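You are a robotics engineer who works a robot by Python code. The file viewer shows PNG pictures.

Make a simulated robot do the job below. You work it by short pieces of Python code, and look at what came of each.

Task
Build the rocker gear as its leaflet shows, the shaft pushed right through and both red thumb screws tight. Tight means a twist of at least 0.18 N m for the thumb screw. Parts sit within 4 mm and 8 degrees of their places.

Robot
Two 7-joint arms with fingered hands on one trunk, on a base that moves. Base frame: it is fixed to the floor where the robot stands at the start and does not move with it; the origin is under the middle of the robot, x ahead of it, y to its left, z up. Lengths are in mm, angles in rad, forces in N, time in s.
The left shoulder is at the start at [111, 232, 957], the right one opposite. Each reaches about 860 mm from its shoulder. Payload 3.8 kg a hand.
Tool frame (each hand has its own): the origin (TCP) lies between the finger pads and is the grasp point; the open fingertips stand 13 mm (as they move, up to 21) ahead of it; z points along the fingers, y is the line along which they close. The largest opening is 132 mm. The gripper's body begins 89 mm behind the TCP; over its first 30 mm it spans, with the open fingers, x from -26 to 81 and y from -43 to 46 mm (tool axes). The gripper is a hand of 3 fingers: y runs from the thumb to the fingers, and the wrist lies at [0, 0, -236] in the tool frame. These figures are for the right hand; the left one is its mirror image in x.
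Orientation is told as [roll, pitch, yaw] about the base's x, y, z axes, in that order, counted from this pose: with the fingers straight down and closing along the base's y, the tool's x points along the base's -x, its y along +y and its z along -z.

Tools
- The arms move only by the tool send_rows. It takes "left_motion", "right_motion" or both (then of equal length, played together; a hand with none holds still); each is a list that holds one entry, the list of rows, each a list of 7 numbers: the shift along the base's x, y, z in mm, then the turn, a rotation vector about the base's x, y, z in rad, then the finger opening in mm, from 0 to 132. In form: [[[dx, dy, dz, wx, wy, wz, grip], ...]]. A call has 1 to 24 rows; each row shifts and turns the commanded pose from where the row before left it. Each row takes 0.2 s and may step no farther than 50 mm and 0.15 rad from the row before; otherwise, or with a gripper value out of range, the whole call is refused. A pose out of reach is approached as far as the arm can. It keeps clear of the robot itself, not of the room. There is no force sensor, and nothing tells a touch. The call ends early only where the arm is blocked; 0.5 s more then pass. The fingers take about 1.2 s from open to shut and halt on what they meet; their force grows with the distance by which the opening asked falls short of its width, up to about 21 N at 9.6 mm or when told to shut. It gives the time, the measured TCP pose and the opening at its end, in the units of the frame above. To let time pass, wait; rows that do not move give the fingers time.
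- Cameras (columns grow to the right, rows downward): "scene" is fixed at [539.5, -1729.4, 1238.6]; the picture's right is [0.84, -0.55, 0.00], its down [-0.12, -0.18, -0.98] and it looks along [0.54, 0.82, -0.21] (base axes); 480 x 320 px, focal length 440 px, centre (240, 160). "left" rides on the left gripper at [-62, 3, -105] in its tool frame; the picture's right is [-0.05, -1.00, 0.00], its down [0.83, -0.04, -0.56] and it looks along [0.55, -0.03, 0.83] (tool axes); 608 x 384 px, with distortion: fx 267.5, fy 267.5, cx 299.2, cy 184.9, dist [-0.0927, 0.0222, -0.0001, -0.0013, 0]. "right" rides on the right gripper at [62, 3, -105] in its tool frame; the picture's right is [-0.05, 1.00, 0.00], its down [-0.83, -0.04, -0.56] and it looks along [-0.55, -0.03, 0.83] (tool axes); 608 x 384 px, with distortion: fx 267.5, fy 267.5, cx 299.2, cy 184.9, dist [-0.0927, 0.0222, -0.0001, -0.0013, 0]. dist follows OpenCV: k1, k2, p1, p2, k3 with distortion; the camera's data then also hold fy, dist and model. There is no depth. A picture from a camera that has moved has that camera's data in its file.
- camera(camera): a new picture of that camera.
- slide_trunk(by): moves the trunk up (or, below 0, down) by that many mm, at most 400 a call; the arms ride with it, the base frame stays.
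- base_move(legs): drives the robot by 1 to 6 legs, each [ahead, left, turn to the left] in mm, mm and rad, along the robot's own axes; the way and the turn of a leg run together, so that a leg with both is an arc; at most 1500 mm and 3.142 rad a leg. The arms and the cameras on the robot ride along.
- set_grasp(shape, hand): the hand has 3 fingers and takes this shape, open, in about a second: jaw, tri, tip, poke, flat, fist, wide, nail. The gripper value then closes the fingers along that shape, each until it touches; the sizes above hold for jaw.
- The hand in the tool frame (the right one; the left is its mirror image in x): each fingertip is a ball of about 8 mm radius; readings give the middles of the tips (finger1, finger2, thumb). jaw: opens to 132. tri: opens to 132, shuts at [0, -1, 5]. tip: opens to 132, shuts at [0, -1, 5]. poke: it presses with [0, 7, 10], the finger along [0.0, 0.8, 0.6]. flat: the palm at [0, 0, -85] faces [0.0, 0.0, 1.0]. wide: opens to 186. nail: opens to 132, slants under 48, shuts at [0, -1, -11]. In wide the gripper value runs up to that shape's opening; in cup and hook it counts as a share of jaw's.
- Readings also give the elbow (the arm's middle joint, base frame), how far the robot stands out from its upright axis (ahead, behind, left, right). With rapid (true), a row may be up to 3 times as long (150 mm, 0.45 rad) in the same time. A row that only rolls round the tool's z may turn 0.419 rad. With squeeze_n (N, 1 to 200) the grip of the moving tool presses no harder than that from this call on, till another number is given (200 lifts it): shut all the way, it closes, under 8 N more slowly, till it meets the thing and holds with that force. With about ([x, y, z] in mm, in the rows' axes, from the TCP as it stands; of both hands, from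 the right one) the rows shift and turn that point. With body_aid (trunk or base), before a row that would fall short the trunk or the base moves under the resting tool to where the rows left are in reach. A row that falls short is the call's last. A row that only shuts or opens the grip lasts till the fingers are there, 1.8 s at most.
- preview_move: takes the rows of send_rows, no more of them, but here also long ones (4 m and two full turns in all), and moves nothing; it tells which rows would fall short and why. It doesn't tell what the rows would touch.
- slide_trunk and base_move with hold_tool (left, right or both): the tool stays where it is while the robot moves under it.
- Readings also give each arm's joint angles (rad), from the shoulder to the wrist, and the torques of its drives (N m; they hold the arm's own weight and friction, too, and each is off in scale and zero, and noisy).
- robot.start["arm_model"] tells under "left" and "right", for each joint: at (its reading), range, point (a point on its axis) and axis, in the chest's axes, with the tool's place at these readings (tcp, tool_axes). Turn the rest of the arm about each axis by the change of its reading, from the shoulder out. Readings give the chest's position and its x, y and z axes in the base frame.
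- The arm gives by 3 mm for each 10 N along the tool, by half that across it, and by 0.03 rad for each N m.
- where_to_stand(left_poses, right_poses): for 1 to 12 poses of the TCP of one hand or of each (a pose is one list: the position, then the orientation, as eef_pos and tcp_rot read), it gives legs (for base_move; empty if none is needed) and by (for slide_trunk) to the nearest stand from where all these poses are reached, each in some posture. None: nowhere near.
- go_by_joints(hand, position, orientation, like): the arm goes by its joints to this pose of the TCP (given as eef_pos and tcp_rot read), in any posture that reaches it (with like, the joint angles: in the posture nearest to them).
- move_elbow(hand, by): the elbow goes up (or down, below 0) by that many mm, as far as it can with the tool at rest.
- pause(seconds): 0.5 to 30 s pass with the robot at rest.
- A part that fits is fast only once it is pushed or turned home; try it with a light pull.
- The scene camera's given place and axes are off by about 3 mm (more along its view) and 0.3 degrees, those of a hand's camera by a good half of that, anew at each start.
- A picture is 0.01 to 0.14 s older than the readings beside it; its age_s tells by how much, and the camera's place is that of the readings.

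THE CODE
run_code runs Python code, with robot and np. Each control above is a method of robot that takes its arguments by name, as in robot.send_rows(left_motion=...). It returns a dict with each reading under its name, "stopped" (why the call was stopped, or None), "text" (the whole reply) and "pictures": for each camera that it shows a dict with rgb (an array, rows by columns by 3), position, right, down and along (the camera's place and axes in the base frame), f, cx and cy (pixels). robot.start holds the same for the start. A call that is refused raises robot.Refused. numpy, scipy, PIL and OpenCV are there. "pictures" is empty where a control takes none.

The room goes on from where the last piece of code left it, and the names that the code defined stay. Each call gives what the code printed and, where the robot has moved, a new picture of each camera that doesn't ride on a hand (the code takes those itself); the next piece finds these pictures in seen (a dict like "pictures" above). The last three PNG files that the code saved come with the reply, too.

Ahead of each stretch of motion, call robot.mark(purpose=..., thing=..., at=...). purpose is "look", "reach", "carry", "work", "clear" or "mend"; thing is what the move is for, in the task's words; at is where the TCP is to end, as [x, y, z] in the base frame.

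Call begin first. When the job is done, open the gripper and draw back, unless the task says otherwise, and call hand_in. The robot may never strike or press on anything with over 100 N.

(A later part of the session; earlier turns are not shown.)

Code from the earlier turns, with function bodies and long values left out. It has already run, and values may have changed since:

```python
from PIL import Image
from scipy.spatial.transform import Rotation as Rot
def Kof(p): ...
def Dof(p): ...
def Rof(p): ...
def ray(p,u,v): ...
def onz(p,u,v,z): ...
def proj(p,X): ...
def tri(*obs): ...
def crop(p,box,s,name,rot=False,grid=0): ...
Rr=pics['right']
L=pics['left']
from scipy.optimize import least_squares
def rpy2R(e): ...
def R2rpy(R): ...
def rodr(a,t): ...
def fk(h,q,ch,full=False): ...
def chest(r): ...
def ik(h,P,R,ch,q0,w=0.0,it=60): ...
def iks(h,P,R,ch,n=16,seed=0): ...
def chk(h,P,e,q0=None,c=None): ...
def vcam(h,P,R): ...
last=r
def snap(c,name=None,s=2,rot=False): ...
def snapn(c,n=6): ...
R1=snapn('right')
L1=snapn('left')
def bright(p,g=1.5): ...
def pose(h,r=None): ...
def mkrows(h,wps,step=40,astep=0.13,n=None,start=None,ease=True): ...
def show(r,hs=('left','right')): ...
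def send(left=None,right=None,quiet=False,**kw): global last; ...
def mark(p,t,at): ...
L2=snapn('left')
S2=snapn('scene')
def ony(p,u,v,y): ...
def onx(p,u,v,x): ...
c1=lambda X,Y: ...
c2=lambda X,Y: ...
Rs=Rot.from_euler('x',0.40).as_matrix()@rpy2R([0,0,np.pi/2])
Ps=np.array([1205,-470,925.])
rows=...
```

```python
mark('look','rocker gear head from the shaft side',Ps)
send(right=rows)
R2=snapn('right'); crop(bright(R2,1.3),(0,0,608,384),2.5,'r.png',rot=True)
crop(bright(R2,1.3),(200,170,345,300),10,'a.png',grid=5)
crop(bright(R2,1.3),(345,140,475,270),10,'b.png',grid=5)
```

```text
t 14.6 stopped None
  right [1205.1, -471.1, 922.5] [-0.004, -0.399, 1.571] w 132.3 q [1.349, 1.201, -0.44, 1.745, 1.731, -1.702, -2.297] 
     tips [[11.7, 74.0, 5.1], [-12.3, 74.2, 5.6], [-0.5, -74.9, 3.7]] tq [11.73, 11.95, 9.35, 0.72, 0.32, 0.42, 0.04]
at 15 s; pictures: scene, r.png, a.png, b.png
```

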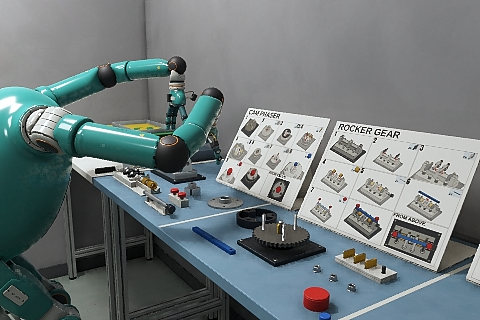

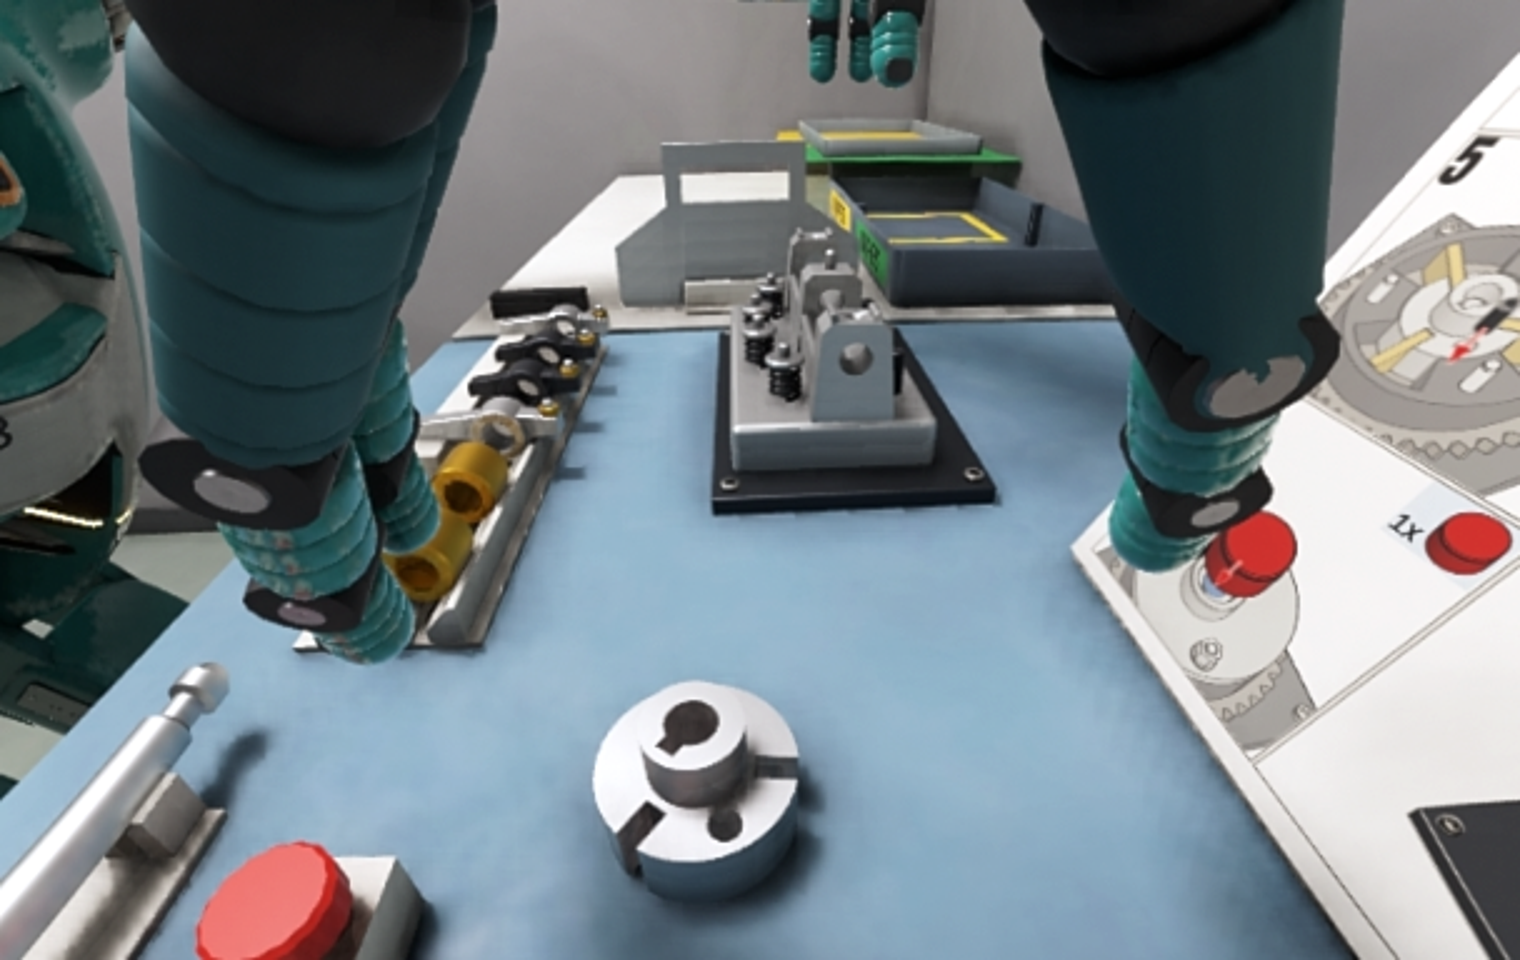

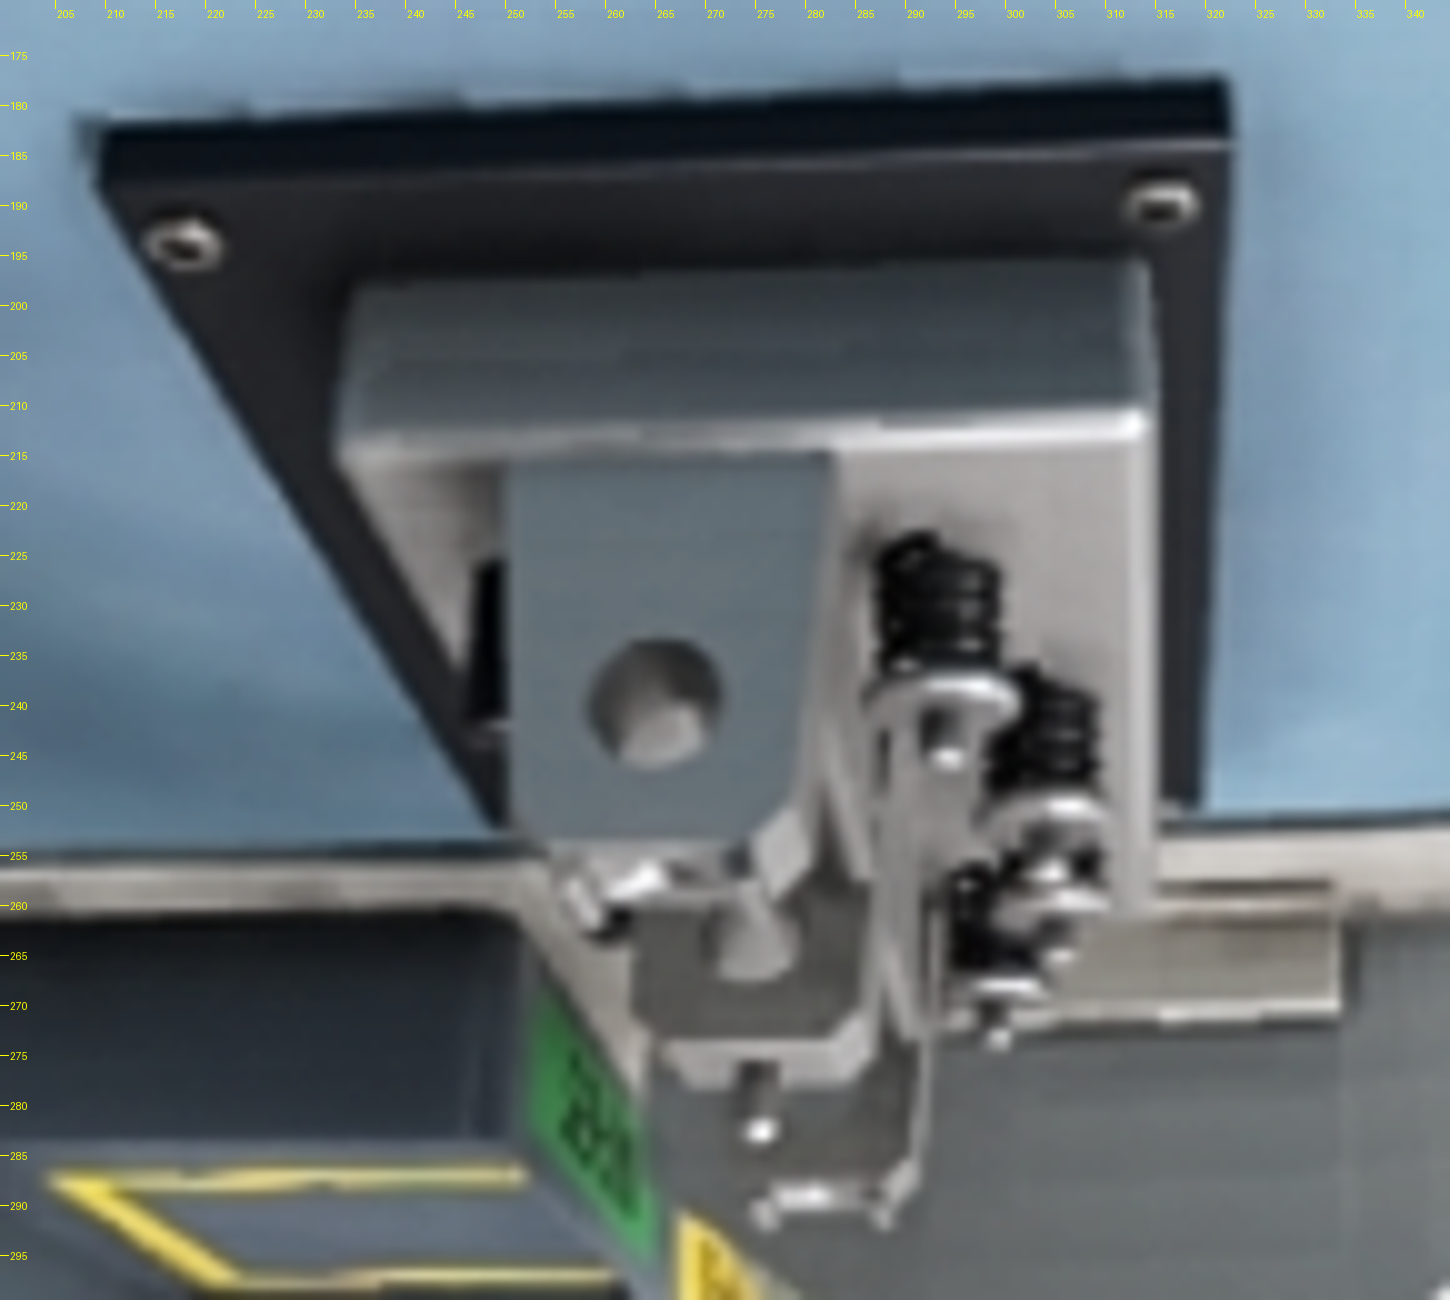

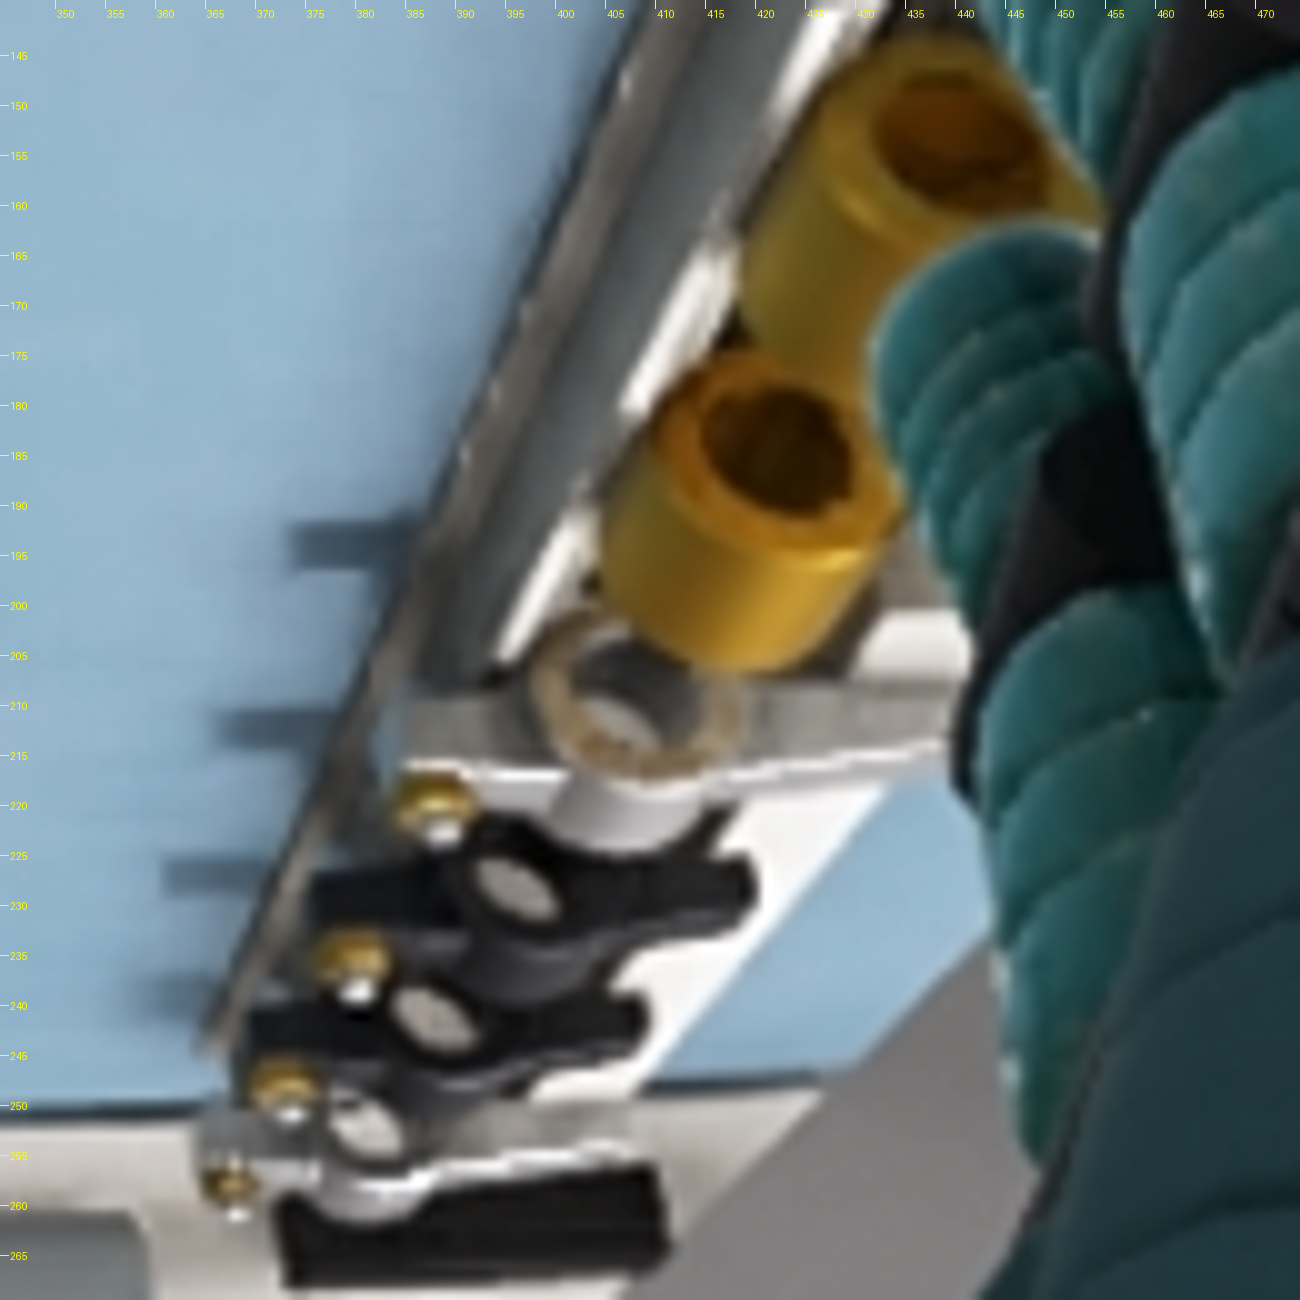

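```python
la=lambda X,Y:(L2,185+X/11,55+Y/11); lb=lambda X,Y:(L2,295+X/11,60+Y/11)
ra=lambda X,Y:(R2,200+X/10,170+Y/10); rb=lambda X,Y:(R2,345+X/10,140+Y/10)
OBS={'pin':[la(1386,812),ra(761,1131)],'scrFR':[lb(1100,1035),ra(1160,205),(L1,398,10)],'scrBR':[(L2,420,46.4),ra(183,243)],
'v4':[lb(871,985),ra(947,757)],'v3':[lb(358,1080),ra(1051,873)],'v2':[la(1114,1108),ra(1061,955)],'v1':[la(607,980),ra(999,1038)],
'n4':[c2(932,228),rb(443,830),c1(872,172)],'n3':[c2(674,222),rb(357,990),c1(637,158)],'n2':[c2(410,214),rb(291,1114),c1(397,138)],'n1':[c2(146,202),rb(236,1212),c1(160,122)],
'plBR':[(L2,1074/2.5,95/2.5),ra(98,183)],'plFR':[lb(1140,1085),ra(1234,146)],
'midRB':[lb(322,562),ra(662,1040)],'midRF':[lb(298,852),ra(828,1040)],'rB':[lb(1432,630),ra(540,842)],'rF':[lb(1350,910),ra(750,842)],
'pr4':[lb(988,333),ra(487,730)]}
for k,v in OBS.items(): print(k,*tri(*v))
```

```text
pin [1249.51 -205.33  912.31] [1.1, 1.1]
scrFR [1193.15 -308.66  833.78] [1.5, 1.3, 1.3]
scrBR [1307.36 -307.8   833.26] [0.7, 0.7]
v4 [1220.63 -267.52  883.66] [1.3, 1.3]
v3 [1209.57 -224.86  884.2 ] [1.3, 1.3]
v2 [1209.56 -185.92  883.54] [1.7, 1.7]
v1 [1220.3  -143.57  884.21] [1.4, 1.4]
n4 [1105.18 -270.26  860.18] [1.4, 2.0, 1.1]
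n3 [1104.82 -220.46  860.83] [1.7, 1.6, 0.7]
n2 [1104.8  -170.46  861.07] [1.7, 1.9, 0.9]
n1 [1104.82 -120.97  860.93] [1.7, 2.0, 0.5]
plBR [1315.22 -316.51  830.08] [0.6, 0.6]
plFR [1184.93 -316.99  830.94] [1.7, 1.7]
midRB [1261.33 -215.35  902.68] [0.7, 0.7]
midRF [1239.24 -215.64  903.24] [0.7, 0.7]
rB [1261.6  -296.93  903.2 ] [0.5, 0.5]
rF [1239.26 -296.86  903.7 ] [0.7, 0.7]
pr4 [1275.15 -267.52  879.01] [0.2, 0.2]
at 15 s; pictures: none, as the robot has not moved
```

```python
for p,h in [(L1,'left'),(L2,'left'),(R1,'right'),(R2,'right'),(Rr,'right'),(L,'left')]: p['hand']=h
OBS.update({'tipL2':[c1(365,392),c2(394,388)],'tipR3':[c1(621,407),c2(675,396)],'tipL1':[c1(143,428),c2(163,417)],'tipR4':[c1(837,468),c2(900,440)],
 'railRL':[c1(55,142),c2(47,174)],'railRR':[c1(1386,246),c2(1492,220)],
 'scrL':[(L1,506,91),(L2,1302/2.5,575/2.5),(R2,608-272/2.5,384-903/2.5)],
 'hub':[(L1,1012/2,63/2),(L2,1308/2.5,441/2.5),(R2,608-690/2.5,384-722/2.5)]})
def corr(p,m,e=None):
    q=dict(p); R=Rof(p); Rn=R@Rot.from_rotvec(m[:3]).as_matrix(); pos=p['position']+R@m[3:6]
    if e is not None: Rn=Rot.from_rotvec(e[:3]).as_matrix()@Rn; pos=pos+e[3:6]
    q.update(position=pos,right=Rn[:,0],down=Rn[:,1],along=Rn[:,2]); return q
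def BA(OBS,extra=None,sp=0.5,sr=0.0015,verbose=True):
    ps=[];
    for v in OBS.values():
        for o in v:
            if not any(o[0] is p for p in ps): ps.append(o[0])
    keys=list(OBS); X0=np.array([tri(*OBS[k])[0] for k in keys])
    idx=[[(keys.index(k),o[1],o[2]) for k in keys for o in OBS[k] if o[0] is p] for p in ps]
    def unpack(x): return {'left':x[:6],'right':x[6:12]},x[12:12+6*len(ps)].reshape(-1,6),x[12+6*len(ps):].reshape(-1,3)
    def f(x):
        m,E,X=unpack(x); res=[]
        for p,e,ii in zip(ps,E,idx):
            a=np.array(ii); res.append(((proj(corr(p,m[p['hand']],e),X[a[:,0].astype(int)])-a[:,1:])/0.45).ravel())
        for h in m: res+= [m[h][:3]/0.003,m[h][3:]/1.5]
        res+=[(E[:,:3]/sr).ravel(),(E[:,3:]/sp).ravel()]
        if extra: res.append(extra(dict(zip(keys,X)),m))
        return np.concatenate(res)
    s=least_squares(f,np.r_[np.zeros(12+6*len(ps)),X0.ravel()],loss='soft_l1',f_scale=2,x_scale='jac')
    m,E,X=unpack(s.x)
    for p,e in zip(ps,E): p['e']=e
    if verbose:
        print('cost',s.cost,{h:(m[h][:3]*1000,m[h][3:]) for h in m}); print(np.c_[E[:,:3]*1000,E[:,3:]])
        for k,x in zip(keys,X): print(k,x,[np.round(np.linalg.norm(proj(corr(o[0],m[o[0]['hand']],o[0]['e']),x)[0]-o[1:]),1).item() for o in OBS[k]])
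    return m,dict(zip(keys,X))
def ex(X,m):
    return np.array([X['v1'][2]-X['v4'][2],X['v2'][2]-X['v3'][2],X['n1'][2]-X['n4'][2],X['n2'][2]-X['n3'][2],X['scrFR'][2]-X['scrBR'][2],X['plFR'][2]-X['plBR'][2],X['railRL'][2]-X['railRR'][2]])/0.4
MT,PT=BA(OBS,ex)
def cc(p): return corr(p,MT[p['hand']],p.get('e'))
```

```text
cost 20.27286090250132 {'left': (array([-0.84,  0.86,  1.91]), array([ 0.64,  1.12, -0.98])), 'right': (array([ 0.04, -1.59, -3.89]), array([-0.31, -0.8 ,  1.42]))}
[[ 0.61  0.33 -0.01 -0.16  0.02 -0.06]
 [-0.05 -0.93  0.13  0.03  0.07 -0.15]
 [-1.09 -0.16 -0.25  0.12 -0.09  0.21]]
pin [1248.94 -206.44  911.61] [0.1, 0.2]
scrFR [1192.78 -310.77  834.07] [0.6, 0.1, 0.5]
scrBR [1306.83 -309.39  833.94] [0.2, 0.3]
v4 [1220.15 -269.01  883.4 ] [0.1, 0.2]
v3 [1209.01 -226.04  883.44] [0.1, 0.3]
v2 [1209.38 -186.92  883.29] [0.4, 0.5]
v1 [1219.91 -144.19  883.41] [0.2, 0.3]
n4 [1104.86 -271.85  860.23] [0.2, 0.2, 0.1]
n3 [1104.46 -221.91  860.64] [0.1, 0.4, 0.4]
n2 [1104.37 -171.72  860.66] [0.1, 0.0, 0.1]
n1 [1104.37 -121.92  860.27] [0.2, 0.2, 0.3]
plBR [1314.65 -318.09  830.89] [0.2, 0.3]
plFR [1184.75 -318.4   831.03] [0.3, 0.4]
midRB [1260.65 -216.54  902.1 ] [0.1, 0.2]
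midRF [1238.5  -216.79  902.7 ] [0.2, 0.3]
rB [1260.82 -298.79  902.95] [0.1, 0.2]
rF [1238.53 -298.65  903.45] [0.2, 0.3]
pr4 [1274.37 -269.04  878.81] [0.3, 0.6]
tipL2 [1047.76 -167.45  853.08] [0.2, 0.1]
tipR3 [1048.37 -226.51  853.36] [0.4, 0.3]
tipL1 [1036.34 -117.34  853.46] [0.1, 0.1]
tipR4 [1038.62 -276.82  855.63] [0.2, 0.2]
railRL [1096.59  -97.82  844.87] [0.2, 0.2]
railRR [1097.02 -395.44  844.93] [0.5, 0.4]
scrL [1101.61 -505.18  859.94] [1.3, 0.4, 0.2]
hub [1184.68 -462.59  860.1 ] [1.2, 0.5, 0.2]
at 15 s; pictures: none, as the robot has not moved
```

```python
def Y(o,y): return ony(cc(o[0]),o[1],o[2],y)
def Zp(o,z): return onz(cc(o[0]),o[1],o[2],z)
def Xp(o,x): return onx(cc(o[0]),o[1],o[2],x)
print('bore',[Y(ra(*a),-298.6) for a in [(655,703),(587,705),(722,700),(657,637),(652,769)]])
print('ped outer face',[Y(ra(*a),-298.6) for a in [(505,462),(835,452),(510,812),(790,805)]])
print('bore in L2',Y(lb(1073,685),-278.6),Y(la(447,645),-134.4))
print('ped top edges',[Zp(o,902.7) for o in [la(1254,606),la(1236,902),lb(322,562),lb(298,852),la(384,572),la(422,872),lb(1170,617),lb(1098,897),la(102,568),lb(1432,630)]])
print('lip rear (x=1266.3)',[Xp(o,1266.3) for o in [la(446,414),la(1254,447),lb(308,402),lb(1094,453)]])
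print('lip front (x=1232.3)',[Xp(o,1232.3) for o in [la(1232,848),lb(298,812)]])
print('screw holes',Zp(la(265,714),899),Zp(lb(1260,762),899))
# rocker 4 (silver) profile in its near side planes
print('hub4',[Y(rb(*a),-280.3) for a in [(638,692),(530,680),(748,712),(640,778),(572,690),(704,705)]])
print('arm4',[Y(rb(*a),-276.4) for a in [(402,700),(403,762),(545,770),(750,682),(750,765),(945,680),(945,740)]])
print('dark3',[Y(rb(*a),-226.4) for a in [(313,872),(312,925),(712,858),(750,855),(760,885),(752,905),(620,920)]], Y(rb(518,887),-230.3))
print('sp1',[Y(rb(*a),-334.5) for a in [(776,452),(650,430),(900,480),(700,440),(852,465)]])
print('widths L2',[Zp(c2(*a),858) for a in [(370,310),(460,310),(621,315),(709,315),(118,300),(205,300),(868,325),(955,325),(1100,330),(1215,330),(1335,335),(1447,335)]])
crop(bright(R2,2.6),(362,205,432,265),20,'a.png',grid=5,rot=False)
crop(bright(L1,1.2),(280,58,345,115),20,'b.png',grid=5)
crop(bright(L2,1.5),(258,203,330,258),20,'c.png',grid=5)
```

```text
bore [array([1249.68, -298.6 ,  887.57]), array([1257.09, -298.6 ,  887.6 ]), array([1242.41, -298.6 ,  887.42]), array([1249.88, -298.6 ,  879.9 ]), array([1249.6 , -298.6 ,  895.03])]
ped outer face [array([1268.57, -298.6 ,  857.94]), array([1230.75, -298.6 ,  857.94]), array([1264.54, -298.6 ,  899.46]), array([1234.72, -298.6 ,  899.4 ])]
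bore in L2 [1249.43 -278.6   887.86] [1249.76 -134.4   886.53]
ped top edges [array([1260.61, -196.6 ,  902.7 ]), array([1237.77, -196.28,  902.7 ]), array([1260.77, -216.46,  902.7 ]), array([1238.34, -216.76,  902.7 ]), array([1260.69, -134.69,  902.7 ]), array([1237.71, -135.08,  902.7 ]), array([1260.3 , -278.88,  902.7 ]), array([1237.92, -278.75,  902.7 ]), array([1260.4 , -114.32,  902.7 ]), array([1260.63, -298.91,  902.7 ])]
lip rear (x=1266.3) [array([1266.3 , -134.69,  881.44]), array([1266.3 , -196.38,  881.99]), array([1266.3 , -216.64,  881.14]), array([1266.3 , -278.16,  882.23])]
lip front (x=1232.3) [array([1232.3 , -196.09,  879.17]), array([1232.3 , -218.97,  880.6 ])]
screw holes [1248.39 -123.51  899.  ] [1248.19 -290.31  899.  ]
hub4 [array([1080.33, -280.3 ,  846.7 ]), array([1093.2 , -280.3 ,  844.46]), array([1067.51, -280.3 ,  850.03]), array([1082.74, -280.3 ,  858.19]), array([1088.35, -280.3 ,  846.06]), array([1072.67, -280.3 ,  848.83])]
arm4 [array([1108.1 , -276.4 ,  844.48]), array([1109.52, -276.4 ,  852.9 ]), array([1092.47, -276.4 ,  854.74]), array([1064.4 , -276.4 ,  843.94]), array([1067.27, -276.4 ,  855.23]), array([1039.81, -276.4 ,  844.82]), array([1042.23, -276.4 ,  853.03])]
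dark3 [array([1109.35, -226.4 ,  844.8 ]), array([1110.76, -226.4 ,  852.65]), array([1053.28, -226.4 ,  845.23]), array([1047.82, -226.4 ,  845.04]), array([1047.55, -226.4 ,  849.59]), array([1049.4, -226.4,  852.5]), array([1068.25, -226.4 ,  853.83])] [1082.71 -230.3   849.98]
sp1 [array([1081.88, -334.5 ,  847.26]), array([1094.55, -334.5 ,  843.95]), array([1069.7 , -334.5 ,  851.28]), array([1089.56, -334.5 ,  845.43]), array([1074.26, -334.5 ,  849.22])]
widths L2 [array([1075.7 , -163.32,  858.  ]), array([1076.58, -181.35,  858.  ]), array([1076.62, -213.65,  858.  ]), array([1077.35, -231.32,  858.  ]), array([1075.8 , -112.73,  858.  ]), array([1076.78, -130.31,  858.  ]), array([1075.73, -263.84,  858.  ]), array([1076.33, -281.63,  858.  ]), array([1075.8 , -311.94,  858.  ]), array([1076.42, -336.14,  858.  ]), array([1075.56, -362.28,  858.  ]), array([1076.03, -386.77,  858.  ])]
at 15 s; pictures: a.png, b.png, c.png
```

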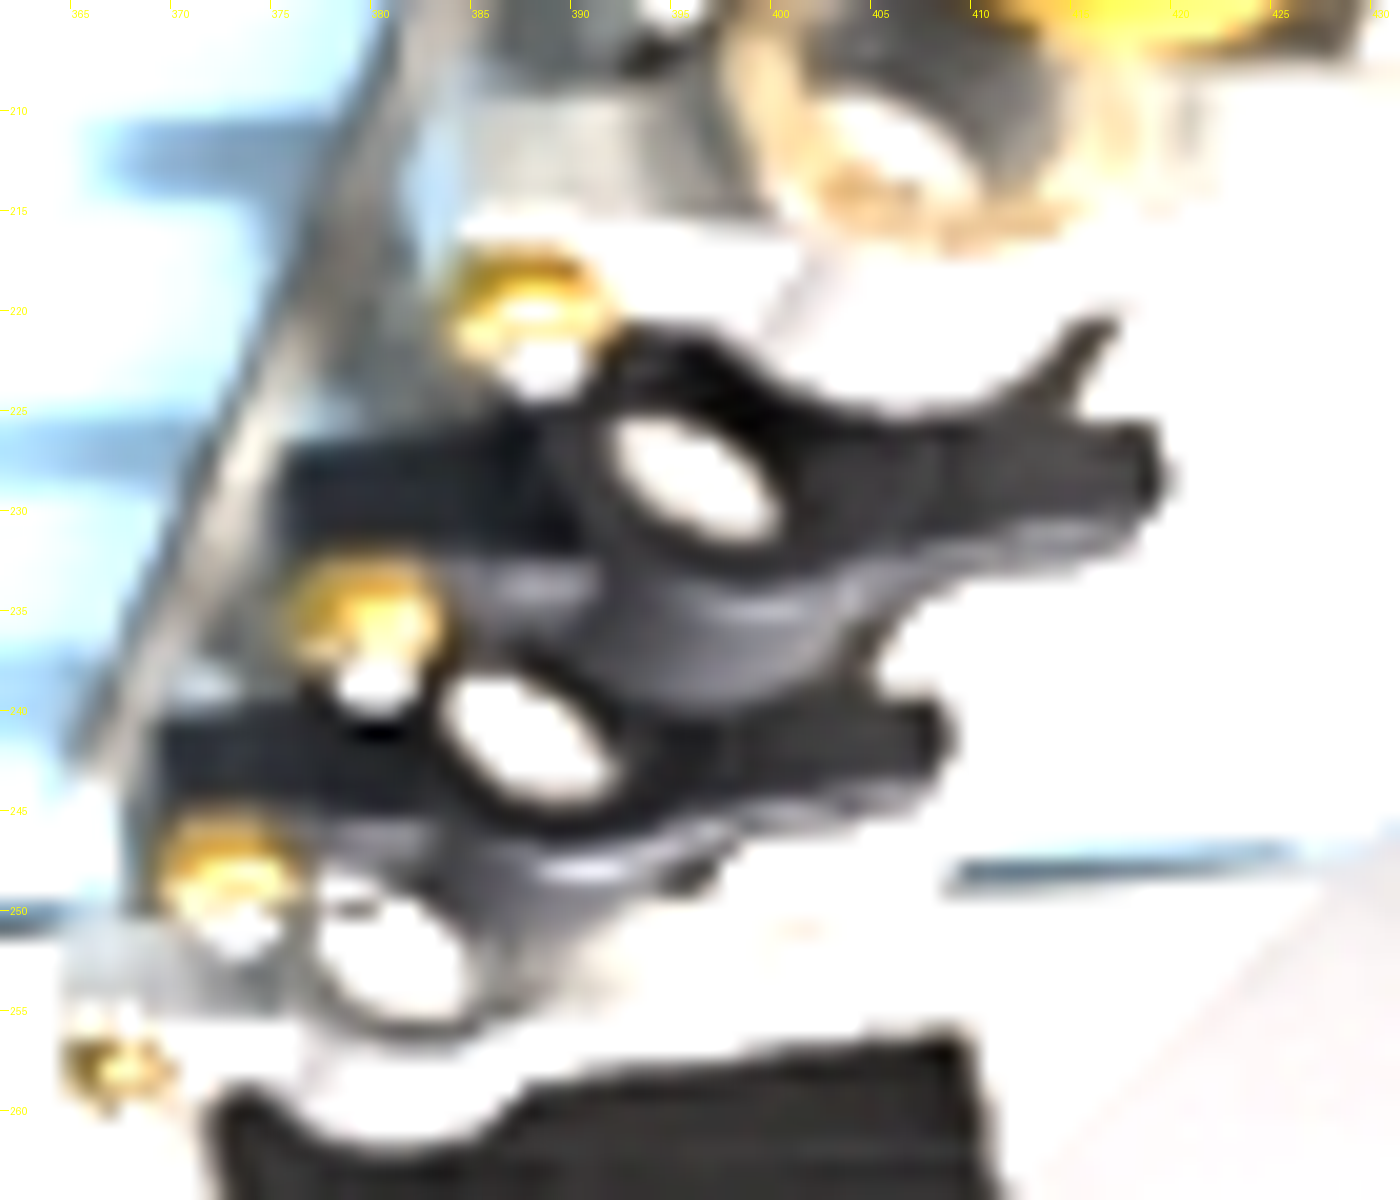

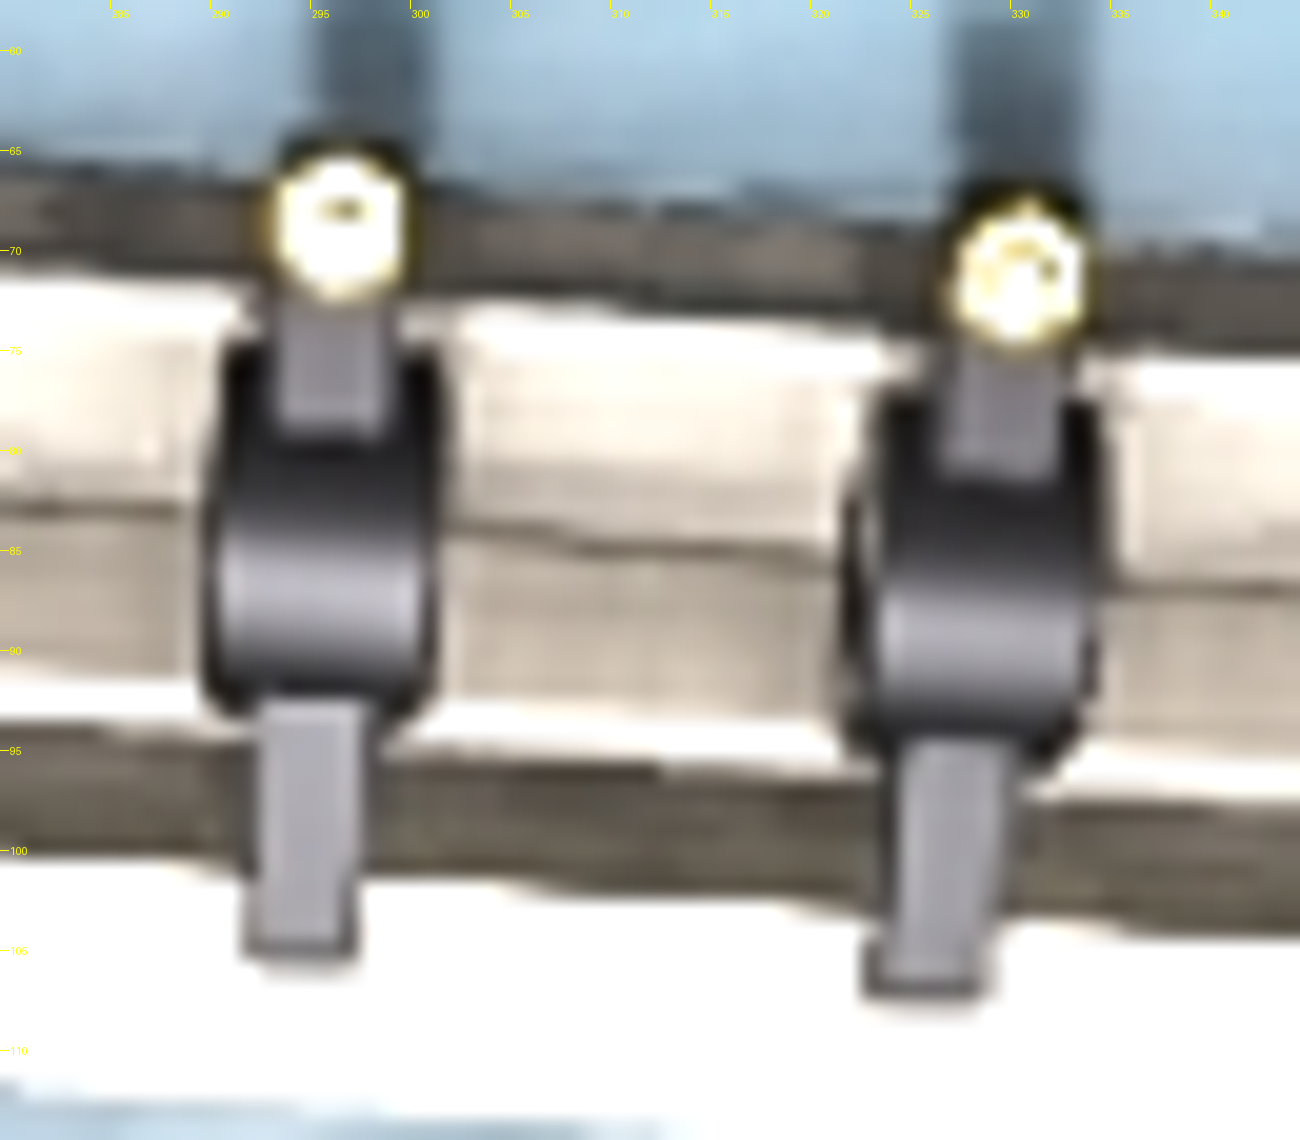

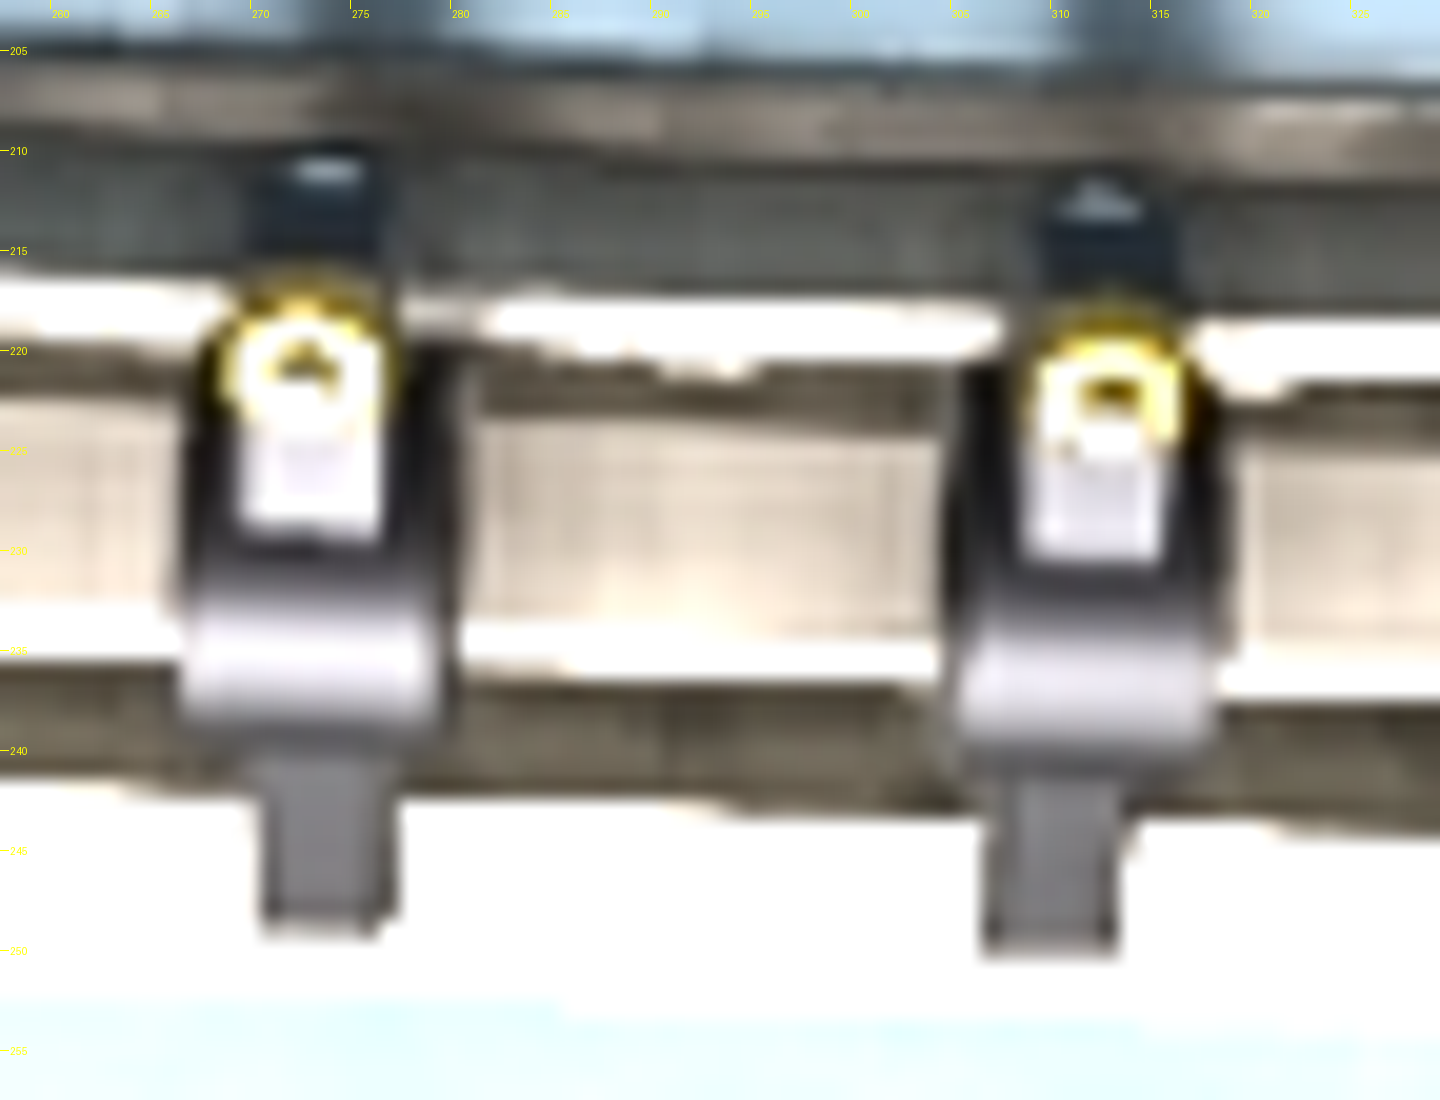

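```python
mark('reach','dark rocker',[1079,-172,858])
last=robot.set_grasp(shape='tip',hand='left'); show(last,['left']); print(last['left_shape'])
```

```text
t 15.5 stopped None
  left [1263.9, -194.6, 1003.2] [0.0, -0.002, -0.003] w 132.0 q [2.335, 0.75, -1.485, 1.194, -1.218, 1.662, -0.637] 
     tips [[-11.7, 74.4, 4.6], [12.0, 74.2, 5.7], [0.5, -75.9, 3.6]] tq [22.12, 5.6, 4.12, -1.54, -0.09, 0.0, 0.08]
tip
at 15 s; pictures: scene
```

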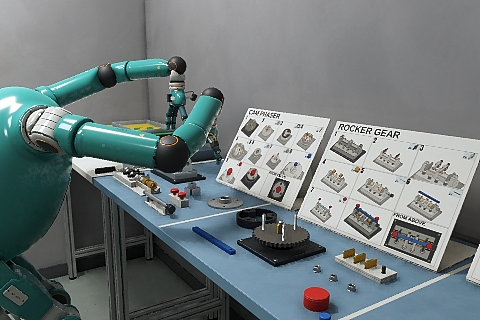

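```python
Rg=rpy2R([0,0,-np.pi/2-0.15])
mid=np.array([1078.7,-171.9,853.3])
P=mid-Rg@np.array([6,0,12.])+[0,0,30]
print(P)
rows=mkrows('left',[([1130,-178,965],rpy2R([0,0,-1.25]),90),(P,Rg,77)],step=35)
print(len(rows),robot.preview_move(left_motion=[rows])['text'])
mark('reach','dark rocker',P-[0,0,30])
send(left=rows)
def hs(h,n=4):
    p=snapn(h,n); p['hand']=h; p['tool']=pose(h); p['tips']=np.array(last[h+'_fingertips']); return p
def tipsW(h,r=None):
    r=r or last; P,R=pose(h,r); return P+np.array(r[h+'_fingertips'])@R.T
L3=hs('left'); R3=hs('right')
print(tipsW('left'))
crop(L3,(0,0,608,384),2.5,'l.png',grid=20); crop(bright(R3,1.5),(340,190,460,320),9,'r.png',grid=5,rot=True)
```

```text
[1077.8  -177.83  895.3 ]
15 every row is in reach
left fingertips at the last pose, as now bent (base frame): [[1152.0, -201.0, 888.0], [1155.0, -178.0, 888.0], [1006.0, -167.0, 889.0]]
t 18.9 stopped None
  left [1081.2, -180.5, 891.3] [0.004, 0.003, -1.717] w 76.1 q [2.08, 0.995, -1.34, 2.136, -1.398, 1.506, -1.707] 
     tips [[-12.5, 46.0, 5.3], [11.9, 46.9, 5.2], [-0.6, -46.4, 3.1]] tq [16.96, 3.8, 4.37, -0.92, -0.1, 0.06, 0.07]
[[1124.91 -199.56  886.15]
 [1129.36 -175.55  886.32]
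 [1035.22 -174.33  888.01]]
at 19 s; pictures: scene, l.png, r.png
```

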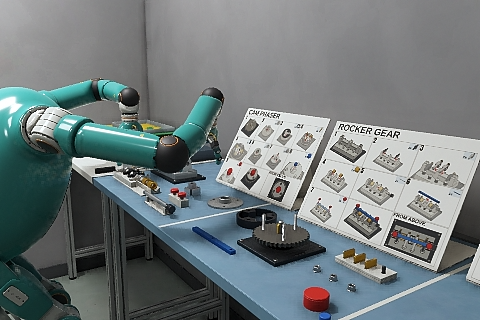

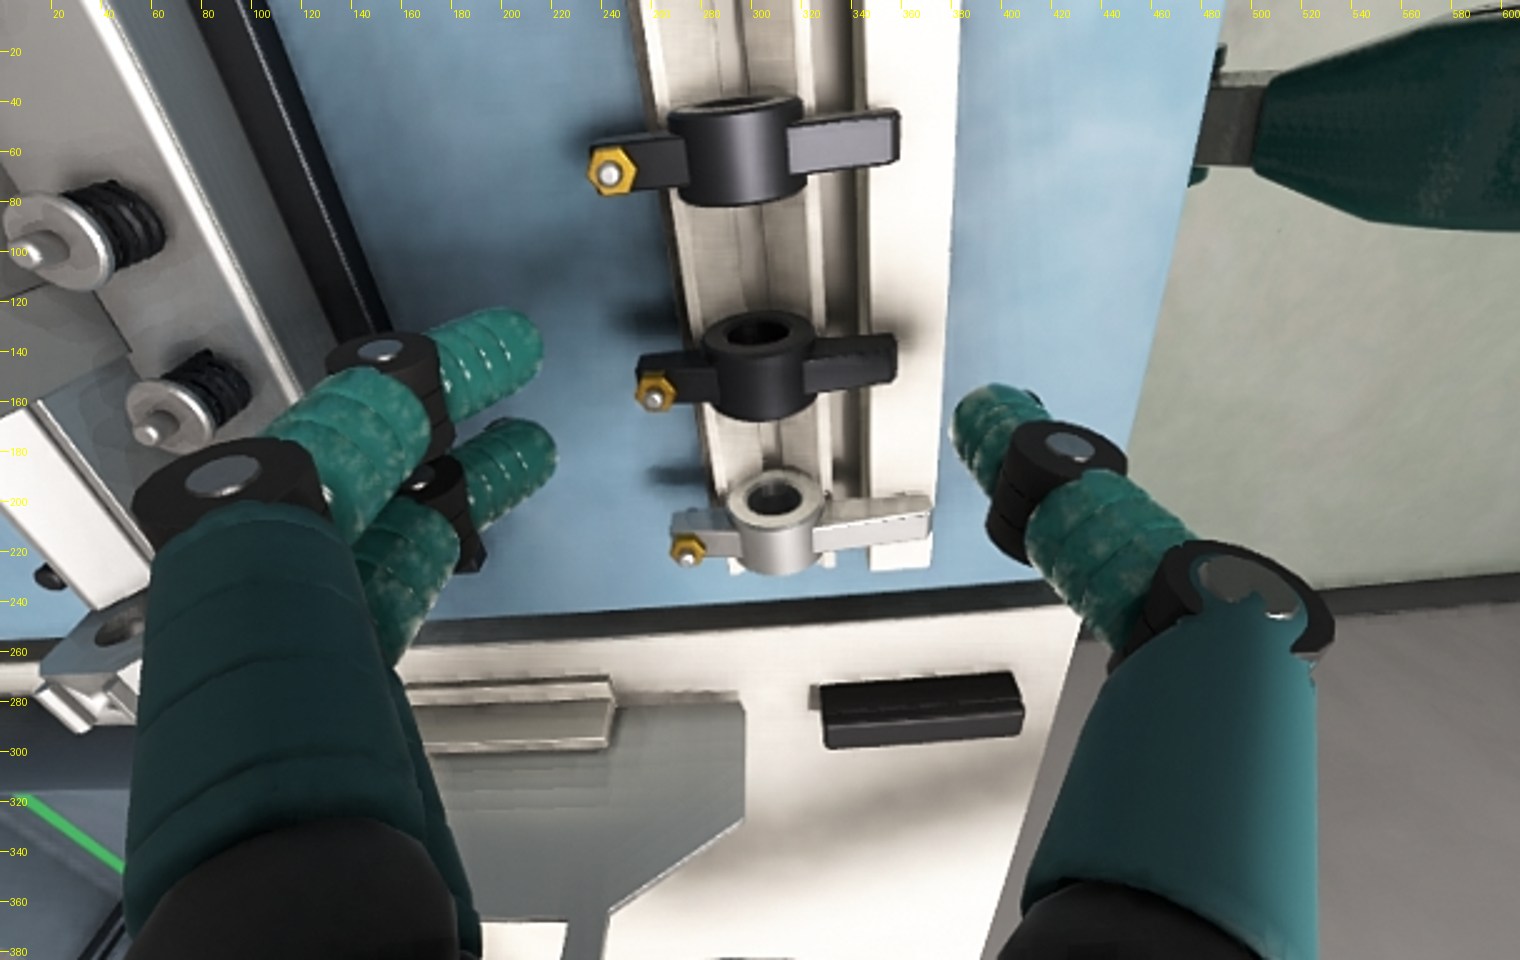

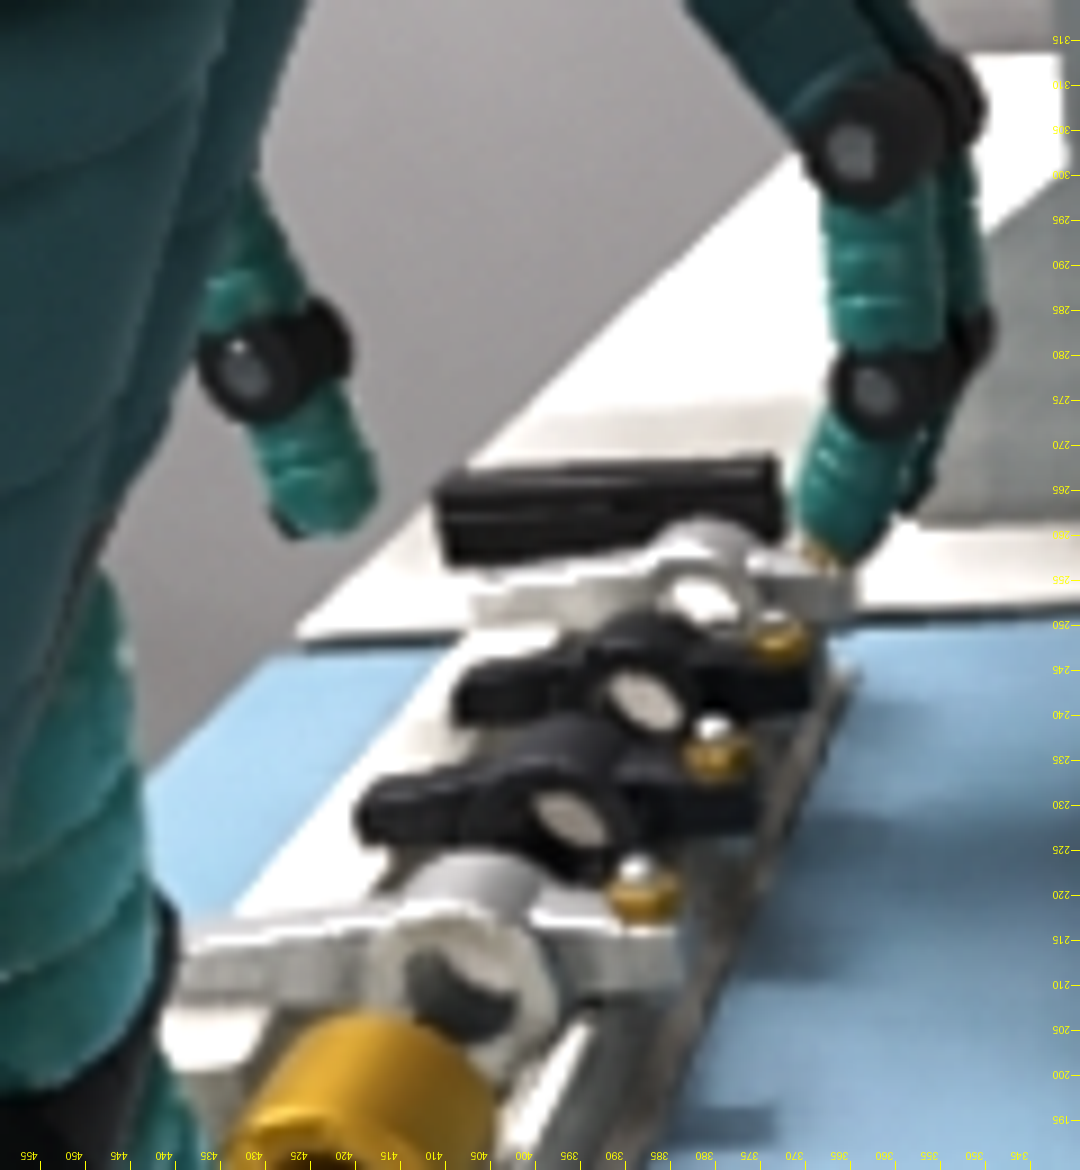

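```python
from PIL import ImageDraw
def over(p,pts,box,s,name,g=1.0,rot=False,balls=None,lines=None,grid=5):
    crop(bright(p,g),box,s,name,grid=grid)
    im=Image.open(name); d=ImageDraw.Draw(im); q=cc(p)
    T=lambda X:(proj(q,X)-box[:2])*s
    if pts is not None and len(pts):
        for x,y in T(pts): d.line([(x-6,y),(x+6,y)],fill=(255,0,0)); d.line([(x,y-6),(x,y+6)],fill=(255,0,0))
    for c,rad in (balls or []):
        v=c-q['position']; v/=np.linalg.norm(v); a=np.cross(v,[0.3,0.5,0.8]); a/=np.linalg.norm(a); b=np.cross(v,a)
        t=np.linspace(0,2*np.pi,40); d.line([tuple(x) for x in T(c+rad*(np.outer(np.cos(t),a)+np.outer(np.sin(t),b)))],fill=(255,0,255))
    for l in (lines or []): d.line([tuple(x) for x in T(np.array(l,float))],fill=(0,255,0))
    if rot: im=im.rotate(180)
    im.save(name)
over(L3,[PT[k] for k in ['n1','n2','n3','tipL2','tipR3','tipL1']],(180,30,430,240),6,'a.png',g=1.3,balls=[(c,8.3) for c in tipsW('left')])
over(L3,[PT[k] for k in ['v1','v2']],(0,60,120,200),6,'b.png')
over(R3,[PT[k] for k in ['n1','n2','n3']],(350,210,450,290),12,'c.png',g=1.5,balls=[(c,8.3) for c in tipsW('left')])
```

```text
at 19 s; pictures: a.png, b.png, c.png
```

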